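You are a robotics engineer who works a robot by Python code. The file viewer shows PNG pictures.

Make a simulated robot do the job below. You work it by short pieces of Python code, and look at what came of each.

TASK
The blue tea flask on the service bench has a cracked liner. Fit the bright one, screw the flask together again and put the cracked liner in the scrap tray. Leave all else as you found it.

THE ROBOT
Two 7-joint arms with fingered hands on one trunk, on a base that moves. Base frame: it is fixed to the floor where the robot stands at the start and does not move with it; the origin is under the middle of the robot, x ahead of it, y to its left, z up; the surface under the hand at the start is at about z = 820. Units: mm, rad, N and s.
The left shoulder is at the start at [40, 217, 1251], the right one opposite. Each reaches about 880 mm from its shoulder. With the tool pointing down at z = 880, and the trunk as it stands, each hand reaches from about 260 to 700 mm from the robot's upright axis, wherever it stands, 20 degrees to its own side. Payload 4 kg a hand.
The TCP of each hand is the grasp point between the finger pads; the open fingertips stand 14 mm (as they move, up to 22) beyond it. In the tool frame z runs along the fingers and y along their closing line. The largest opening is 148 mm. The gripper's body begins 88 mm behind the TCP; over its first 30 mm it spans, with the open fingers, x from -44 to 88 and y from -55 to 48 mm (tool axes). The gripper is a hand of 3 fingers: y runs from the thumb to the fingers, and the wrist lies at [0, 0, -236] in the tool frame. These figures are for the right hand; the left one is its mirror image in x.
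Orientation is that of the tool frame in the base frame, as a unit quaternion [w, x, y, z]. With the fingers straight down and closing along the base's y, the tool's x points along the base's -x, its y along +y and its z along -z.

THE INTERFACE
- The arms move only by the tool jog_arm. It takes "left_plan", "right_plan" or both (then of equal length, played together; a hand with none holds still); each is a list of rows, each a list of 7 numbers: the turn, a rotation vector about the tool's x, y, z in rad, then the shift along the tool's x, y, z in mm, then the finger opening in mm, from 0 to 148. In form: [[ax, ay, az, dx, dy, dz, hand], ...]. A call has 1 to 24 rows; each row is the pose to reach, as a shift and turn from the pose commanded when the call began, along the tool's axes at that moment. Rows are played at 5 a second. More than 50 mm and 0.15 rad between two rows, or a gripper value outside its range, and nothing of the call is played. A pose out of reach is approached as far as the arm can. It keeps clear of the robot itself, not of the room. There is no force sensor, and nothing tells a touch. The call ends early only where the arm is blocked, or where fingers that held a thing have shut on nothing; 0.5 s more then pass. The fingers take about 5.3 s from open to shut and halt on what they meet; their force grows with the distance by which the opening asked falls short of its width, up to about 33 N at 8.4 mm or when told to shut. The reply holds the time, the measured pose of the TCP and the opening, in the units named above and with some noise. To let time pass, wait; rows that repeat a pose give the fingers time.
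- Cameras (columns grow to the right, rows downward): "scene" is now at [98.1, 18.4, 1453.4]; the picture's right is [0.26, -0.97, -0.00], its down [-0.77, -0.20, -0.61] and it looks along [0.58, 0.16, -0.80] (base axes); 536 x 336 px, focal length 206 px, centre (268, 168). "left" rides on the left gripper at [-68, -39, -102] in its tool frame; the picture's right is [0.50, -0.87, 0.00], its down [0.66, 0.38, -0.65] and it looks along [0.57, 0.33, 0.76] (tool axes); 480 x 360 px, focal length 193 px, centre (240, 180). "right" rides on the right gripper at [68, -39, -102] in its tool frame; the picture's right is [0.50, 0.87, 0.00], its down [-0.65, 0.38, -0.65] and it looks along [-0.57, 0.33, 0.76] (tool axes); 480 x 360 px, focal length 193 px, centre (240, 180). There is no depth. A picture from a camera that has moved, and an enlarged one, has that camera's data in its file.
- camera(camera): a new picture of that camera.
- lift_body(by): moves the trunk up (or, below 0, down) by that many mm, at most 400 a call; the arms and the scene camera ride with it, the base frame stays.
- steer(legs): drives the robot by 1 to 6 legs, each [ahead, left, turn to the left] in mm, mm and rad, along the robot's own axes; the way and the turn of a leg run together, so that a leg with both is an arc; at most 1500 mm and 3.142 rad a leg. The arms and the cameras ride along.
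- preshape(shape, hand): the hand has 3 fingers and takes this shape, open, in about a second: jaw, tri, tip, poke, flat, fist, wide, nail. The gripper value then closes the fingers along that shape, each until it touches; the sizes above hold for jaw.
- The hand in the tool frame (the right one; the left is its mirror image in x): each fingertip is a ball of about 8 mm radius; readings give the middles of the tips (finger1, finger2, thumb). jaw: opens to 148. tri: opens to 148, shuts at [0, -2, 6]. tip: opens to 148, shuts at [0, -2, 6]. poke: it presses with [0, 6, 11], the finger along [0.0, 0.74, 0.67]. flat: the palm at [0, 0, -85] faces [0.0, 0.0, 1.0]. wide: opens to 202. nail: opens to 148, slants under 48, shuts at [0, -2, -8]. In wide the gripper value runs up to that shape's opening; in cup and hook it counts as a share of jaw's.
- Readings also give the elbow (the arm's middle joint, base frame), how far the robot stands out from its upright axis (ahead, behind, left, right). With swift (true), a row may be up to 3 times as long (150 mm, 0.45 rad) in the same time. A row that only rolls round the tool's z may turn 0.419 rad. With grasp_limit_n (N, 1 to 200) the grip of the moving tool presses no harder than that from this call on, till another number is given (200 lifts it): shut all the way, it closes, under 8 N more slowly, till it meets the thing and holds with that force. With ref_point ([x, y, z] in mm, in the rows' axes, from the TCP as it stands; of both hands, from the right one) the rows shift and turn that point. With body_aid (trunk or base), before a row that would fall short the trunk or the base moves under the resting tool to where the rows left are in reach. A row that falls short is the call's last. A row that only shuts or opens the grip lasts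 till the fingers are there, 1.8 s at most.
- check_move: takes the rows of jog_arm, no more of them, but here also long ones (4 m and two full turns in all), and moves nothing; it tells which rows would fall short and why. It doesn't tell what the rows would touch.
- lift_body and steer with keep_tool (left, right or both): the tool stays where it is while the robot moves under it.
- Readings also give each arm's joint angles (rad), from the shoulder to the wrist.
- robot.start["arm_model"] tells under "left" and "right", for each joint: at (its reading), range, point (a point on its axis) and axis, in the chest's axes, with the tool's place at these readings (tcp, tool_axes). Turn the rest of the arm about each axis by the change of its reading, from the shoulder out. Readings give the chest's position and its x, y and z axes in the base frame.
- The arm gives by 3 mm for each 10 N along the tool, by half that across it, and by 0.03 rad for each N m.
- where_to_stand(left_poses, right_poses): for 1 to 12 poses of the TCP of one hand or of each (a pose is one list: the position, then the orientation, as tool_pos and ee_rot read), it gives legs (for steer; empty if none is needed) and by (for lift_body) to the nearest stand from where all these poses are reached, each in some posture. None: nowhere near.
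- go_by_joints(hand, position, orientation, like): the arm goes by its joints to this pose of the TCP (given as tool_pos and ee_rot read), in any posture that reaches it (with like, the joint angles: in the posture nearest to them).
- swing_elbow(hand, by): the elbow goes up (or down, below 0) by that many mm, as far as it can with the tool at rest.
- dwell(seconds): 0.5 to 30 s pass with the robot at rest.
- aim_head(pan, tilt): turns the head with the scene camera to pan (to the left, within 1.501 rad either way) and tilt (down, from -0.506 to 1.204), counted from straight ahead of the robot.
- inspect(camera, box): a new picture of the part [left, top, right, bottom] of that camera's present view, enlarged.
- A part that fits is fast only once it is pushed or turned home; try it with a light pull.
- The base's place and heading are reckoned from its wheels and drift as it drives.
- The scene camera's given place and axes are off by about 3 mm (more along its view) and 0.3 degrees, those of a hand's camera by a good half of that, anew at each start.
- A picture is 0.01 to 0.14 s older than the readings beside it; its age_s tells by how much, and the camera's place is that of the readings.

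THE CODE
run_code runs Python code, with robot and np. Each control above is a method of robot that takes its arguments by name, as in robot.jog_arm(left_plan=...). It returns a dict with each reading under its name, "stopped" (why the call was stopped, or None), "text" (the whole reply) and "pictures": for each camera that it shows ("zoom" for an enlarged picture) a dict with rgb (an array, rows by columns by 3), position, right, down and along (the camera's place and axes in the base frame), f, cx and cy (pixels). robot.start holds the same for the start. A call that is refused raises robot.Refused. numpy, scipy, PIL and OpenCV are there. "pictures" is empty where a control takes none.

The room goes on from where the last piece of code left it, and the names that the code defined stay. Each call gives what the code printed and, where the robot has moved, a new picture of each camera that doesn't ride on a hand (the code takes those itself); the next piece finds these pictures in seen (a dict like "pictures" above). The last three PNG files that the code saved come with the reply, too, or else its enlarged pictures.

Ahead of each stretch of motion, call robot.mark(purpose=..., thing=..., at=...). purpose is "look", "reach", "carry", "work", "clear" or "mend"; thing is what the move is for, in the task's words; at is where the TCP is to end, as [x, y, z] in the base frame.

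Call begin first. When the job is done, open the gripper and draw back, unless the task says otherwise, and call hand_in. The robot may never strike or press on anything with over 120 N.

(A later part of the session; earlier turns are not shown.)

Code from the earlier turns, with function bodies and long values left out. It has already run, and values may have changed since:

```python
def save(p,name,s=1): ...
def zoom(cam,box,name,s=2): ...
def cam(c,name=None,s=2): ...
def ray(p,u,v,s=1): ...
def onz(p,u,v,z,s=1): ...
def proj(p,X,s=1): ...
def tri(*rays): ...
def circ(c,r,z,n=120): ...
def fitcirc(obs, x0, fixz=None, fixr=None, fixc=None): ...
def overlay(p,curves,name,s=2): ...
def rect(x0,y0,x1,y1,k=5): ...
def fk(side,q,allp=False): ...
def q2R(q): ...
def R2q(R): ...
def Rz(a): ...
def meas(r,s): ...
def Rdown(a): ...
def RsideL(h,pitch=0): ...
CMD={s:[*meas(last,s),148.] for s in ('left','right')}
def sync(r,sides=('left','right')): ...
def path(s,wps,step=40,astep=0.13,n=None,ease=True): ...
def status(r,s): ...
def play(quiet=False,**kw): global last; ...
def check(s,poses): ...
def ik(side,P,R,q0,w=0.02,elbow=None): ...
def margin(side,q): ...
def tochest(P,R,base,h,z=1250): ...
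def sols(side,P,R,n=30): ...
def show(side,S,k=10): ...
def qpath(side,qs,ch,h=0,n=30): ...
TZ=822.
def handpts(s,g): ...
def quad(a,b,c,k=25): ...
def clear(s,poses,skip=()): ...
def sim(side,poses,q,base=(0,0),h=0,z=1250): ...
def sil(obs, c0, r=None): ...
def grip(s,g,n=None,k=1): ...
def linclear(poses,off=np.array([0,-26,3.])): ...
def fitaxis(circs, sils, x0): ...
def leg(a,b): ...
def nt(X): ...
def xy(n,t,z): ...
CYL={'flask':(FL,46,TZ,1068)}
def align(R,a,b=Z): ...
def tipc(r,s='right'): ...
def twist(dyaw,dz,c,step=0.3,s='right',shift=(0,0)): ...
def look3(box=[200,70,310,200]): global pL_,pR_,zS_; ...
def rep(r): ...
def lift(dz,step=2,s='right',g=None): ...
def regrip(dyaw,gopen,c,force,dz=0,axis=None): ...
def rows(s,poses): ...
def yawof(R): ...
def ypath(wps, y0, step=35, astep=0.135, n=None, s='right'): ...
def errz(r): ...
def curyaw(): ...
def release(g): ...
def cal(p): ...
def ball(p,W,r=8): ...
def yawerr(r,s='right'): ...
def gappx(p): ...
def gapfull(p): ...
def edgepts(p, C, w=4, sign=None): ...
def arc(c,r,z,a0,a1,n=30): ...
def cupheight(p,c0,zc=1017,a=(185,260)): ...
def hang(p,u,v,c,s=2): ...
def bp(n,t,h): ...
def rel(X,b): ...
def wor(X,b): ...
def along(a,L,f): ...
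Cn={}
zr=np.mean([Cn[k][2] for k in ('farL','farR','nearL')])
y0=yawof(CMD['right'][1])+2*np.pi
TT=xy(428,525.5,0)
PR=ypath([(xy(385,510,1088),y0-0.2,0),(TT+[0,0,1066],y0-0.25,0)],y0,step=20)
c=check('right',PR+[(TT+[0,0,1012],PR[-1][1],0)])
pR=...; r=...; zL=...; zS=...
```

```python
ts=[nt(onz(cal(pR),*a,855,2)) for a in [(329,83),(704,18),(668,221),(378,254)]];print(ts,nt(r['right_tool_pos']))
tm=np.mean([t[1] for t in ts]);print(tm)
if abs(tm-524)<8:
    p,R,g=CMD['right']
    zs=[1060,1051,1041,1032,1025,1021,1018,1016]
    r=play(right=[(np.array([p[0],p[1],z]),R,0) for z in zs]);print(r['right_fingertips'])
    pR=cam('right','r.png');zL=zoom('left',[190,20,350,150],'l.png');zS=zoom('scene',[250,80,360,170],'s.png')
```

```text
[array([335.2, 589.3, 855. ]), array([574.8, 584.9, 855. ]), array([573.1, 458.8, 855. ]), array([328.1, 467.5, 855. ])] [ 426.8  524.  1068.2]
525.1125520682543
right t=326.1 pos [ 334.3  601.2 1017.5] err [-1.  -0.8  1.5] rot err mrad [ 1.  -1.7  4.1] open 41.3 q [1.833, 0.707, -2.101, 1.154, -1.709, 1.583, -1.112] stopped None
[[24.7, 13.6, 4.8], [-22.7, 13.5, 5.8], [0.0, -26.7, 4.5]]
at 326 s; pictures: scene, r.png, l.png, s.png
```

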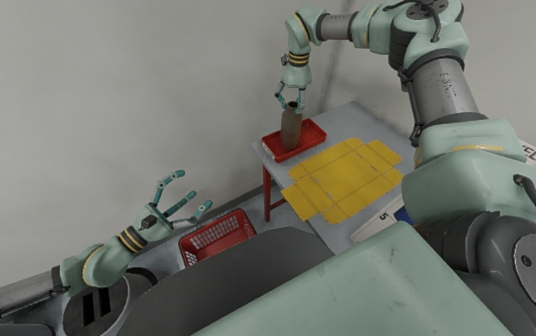

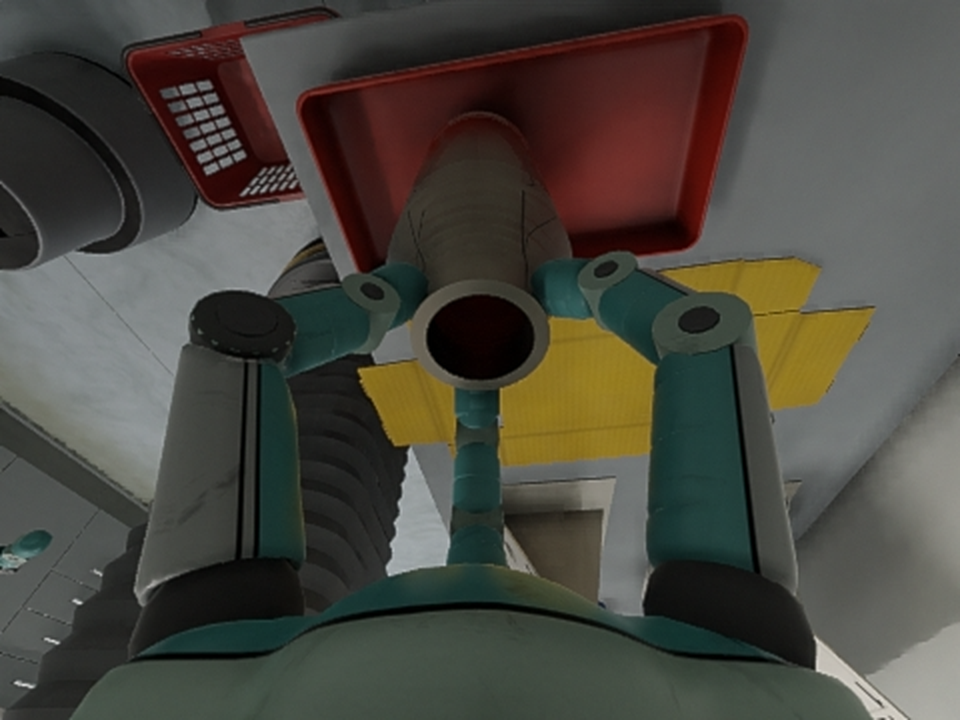

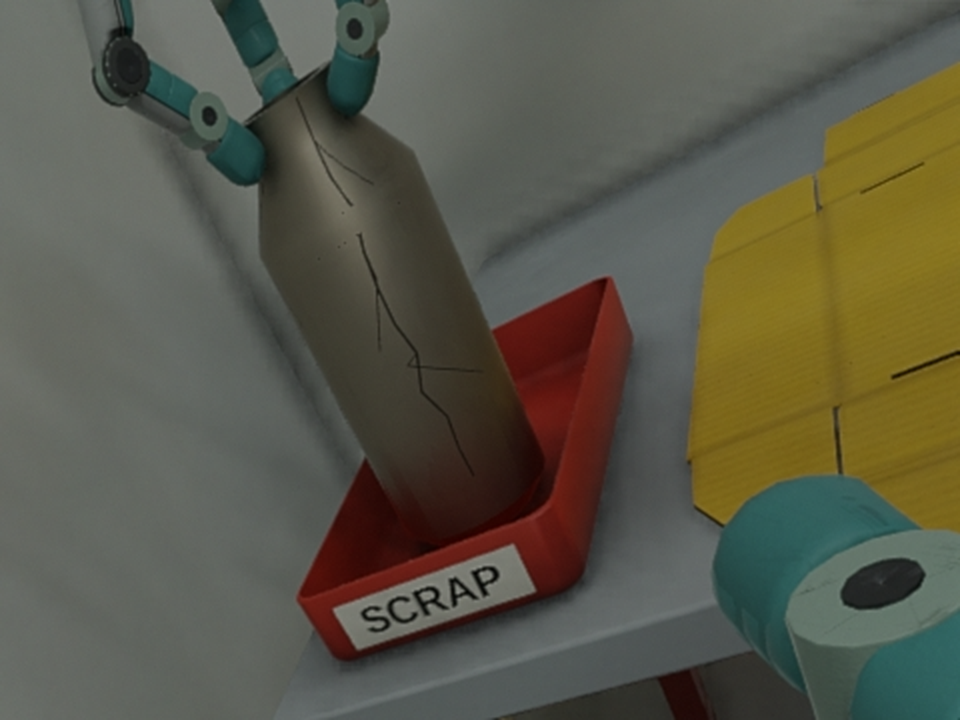

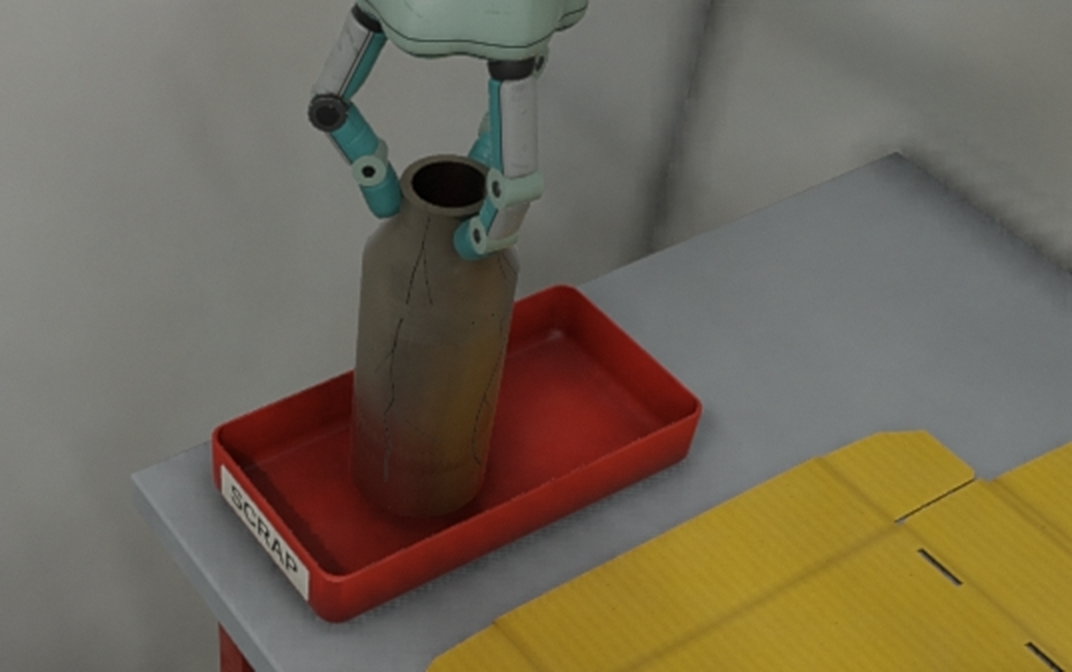

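```python
r=play(right=lift(-2.6,step=1.5));print(r['right_fingertips'])
robot.mark(purpose='clear',thing='cracked liner',at=[float(v) for v in xy(260,410,1100)])
r=release(66)
pR=cam('right','r.png');zS=zoom('scene',[250,80,360,170],'s.png')
```

```text
right t=326.8 pos [ 333.8  601.5 1017.1] err [-1.5 -0.5  3.7] rot err mrad [ 3.8 -2.4  4.1] open 41.3 q [1.829, 0.705, -2.101, 1.15, -1.709, 1.581, -1.114] stopped None
[[24.7, 13.6, 4.8], [-23.0, 13.3, 5.5], [0.0, -26.7, 4.5]]
opened 66.2 [[34.2, 19.9, 6.0], [-35.3, 20.2, 5.4], [-0.6, -40.9, 6.3]]
at 328 s; pictures: scene, r.png, s.png
```

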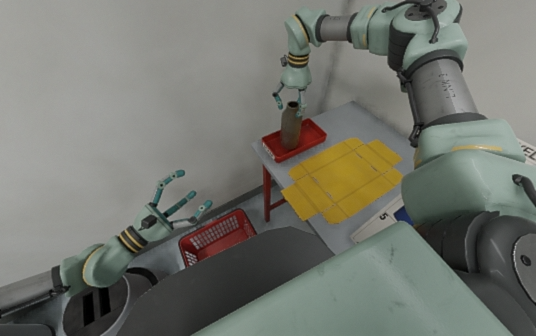

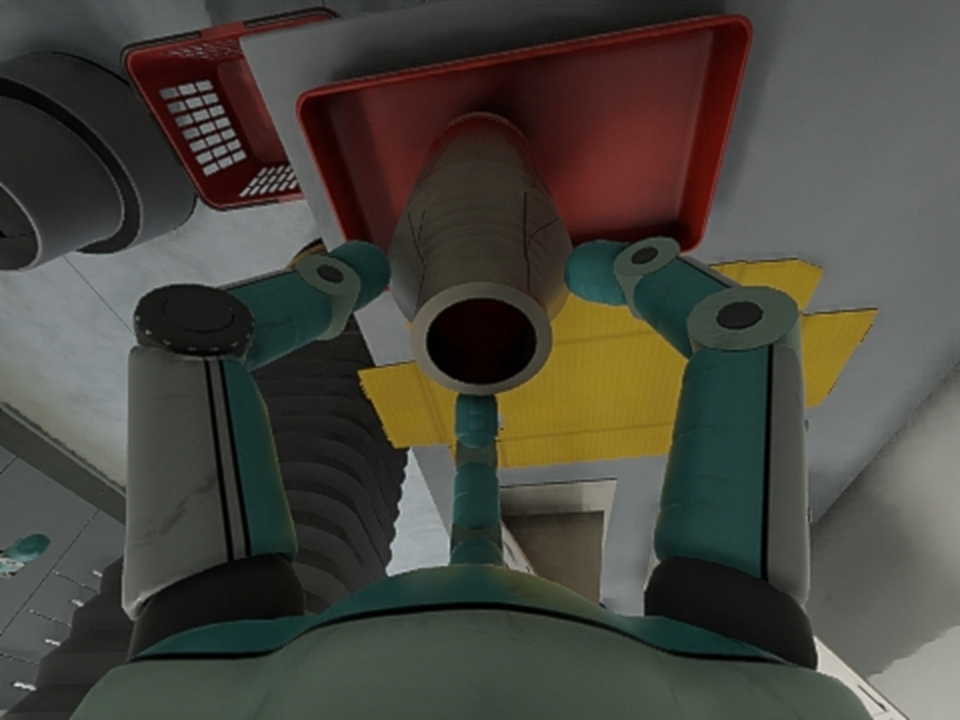

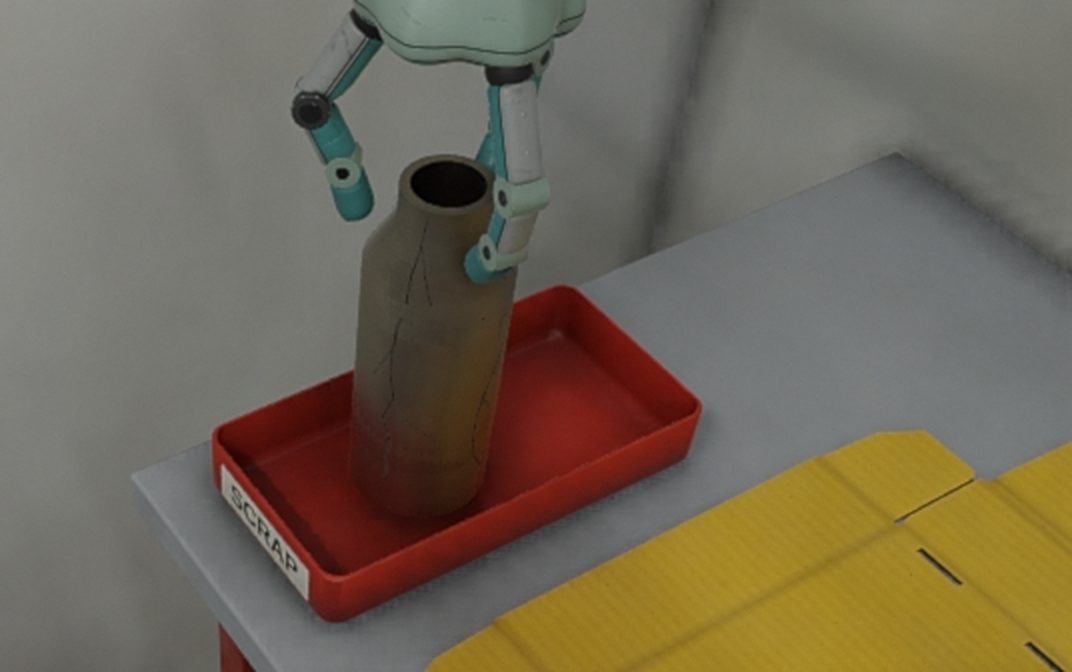

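```python
p=CMD['right'][0];y1=y0-0.25
CYL['liner']=(np.array([p[0],p[1],825.]),37,TZ,1021)
E=xy(250,410,1085)
PR=ypath([(p+[0,0,48],y1,76),(xy(385,498,1082),y1+0.03,88),(E,y1+0.15,100)],y1,step=24)
clear('right',PR[3:]);print([nt(k[0]).round() for k in PR[:5]])
c=check('right',PR)
if 'every row' in c['text']:
    robot.mark(purpose='clear',thing='cracked liner',at=[float(v) for v in E])
    r=play(right=PR)
    pR=cam('right','r.png');pL=cam('left','l.png');pS=cam('scene','s.png')
    print(proj(pR,np.array([[621.5,-306.5,1050.]]),1))
```

```text
clear {'card1': 312, 'card2': 502, 'table': 238, 'flask': 767, 'liner': 39}
[array([ 428.,  526., 1029.]), array([ 428.,  526., 1051.]), array([ 425.,  524., 1067.]), array([ 405.,  511., 1078.]), array([ 381.,  496., 1082.])]
12 rows: every row is in reach
right fingertips at the last pose, as now bent (base frame): [[214.0, 478.0, 1080.0], [191.0, 411.0, 1079.0], [145.0, 465.0, 1079.0]]
right t=331.3 pos [ 182.7  451.2 1086.7] err [-1.2 -2.1  1.7] rot err mrad [-0.7  4.4 -2.8] open 98.4 q [2.046, 0.702, -2.007, 1.906, -1.745, 1.609, -0.531] stopped None
[[319.8 344.8]]
at 331 s; pictures: scene, r.png, l.png, s.png
```

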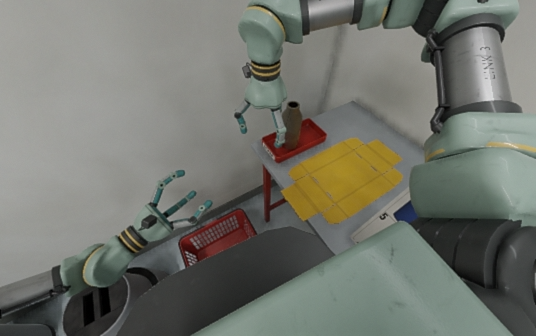

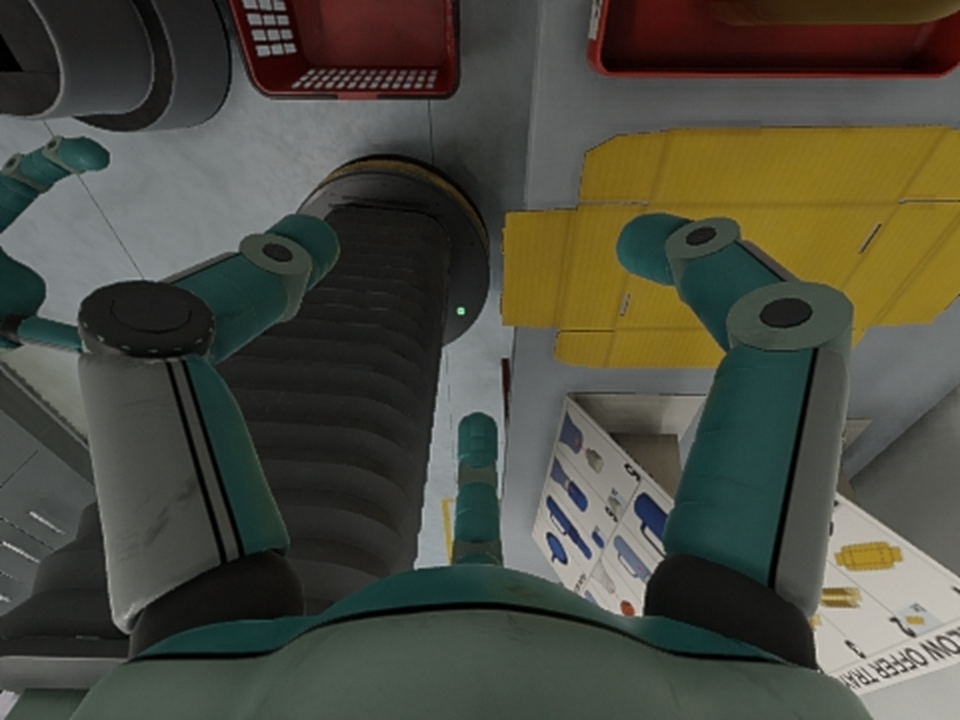

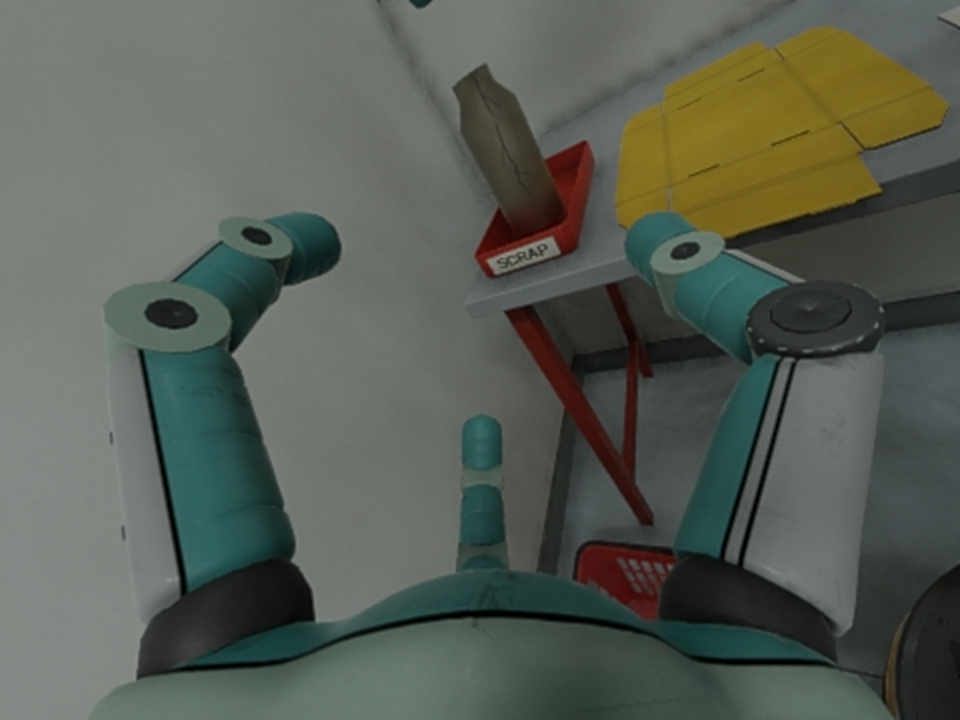

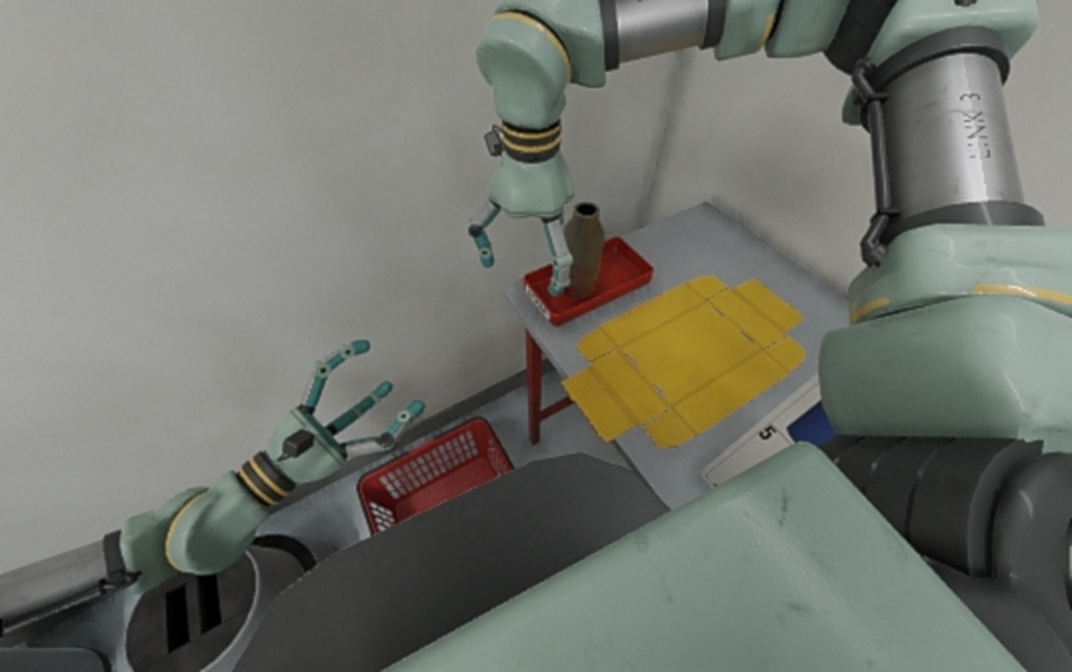

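Request:
hand_in()

```text
Handed in.
```

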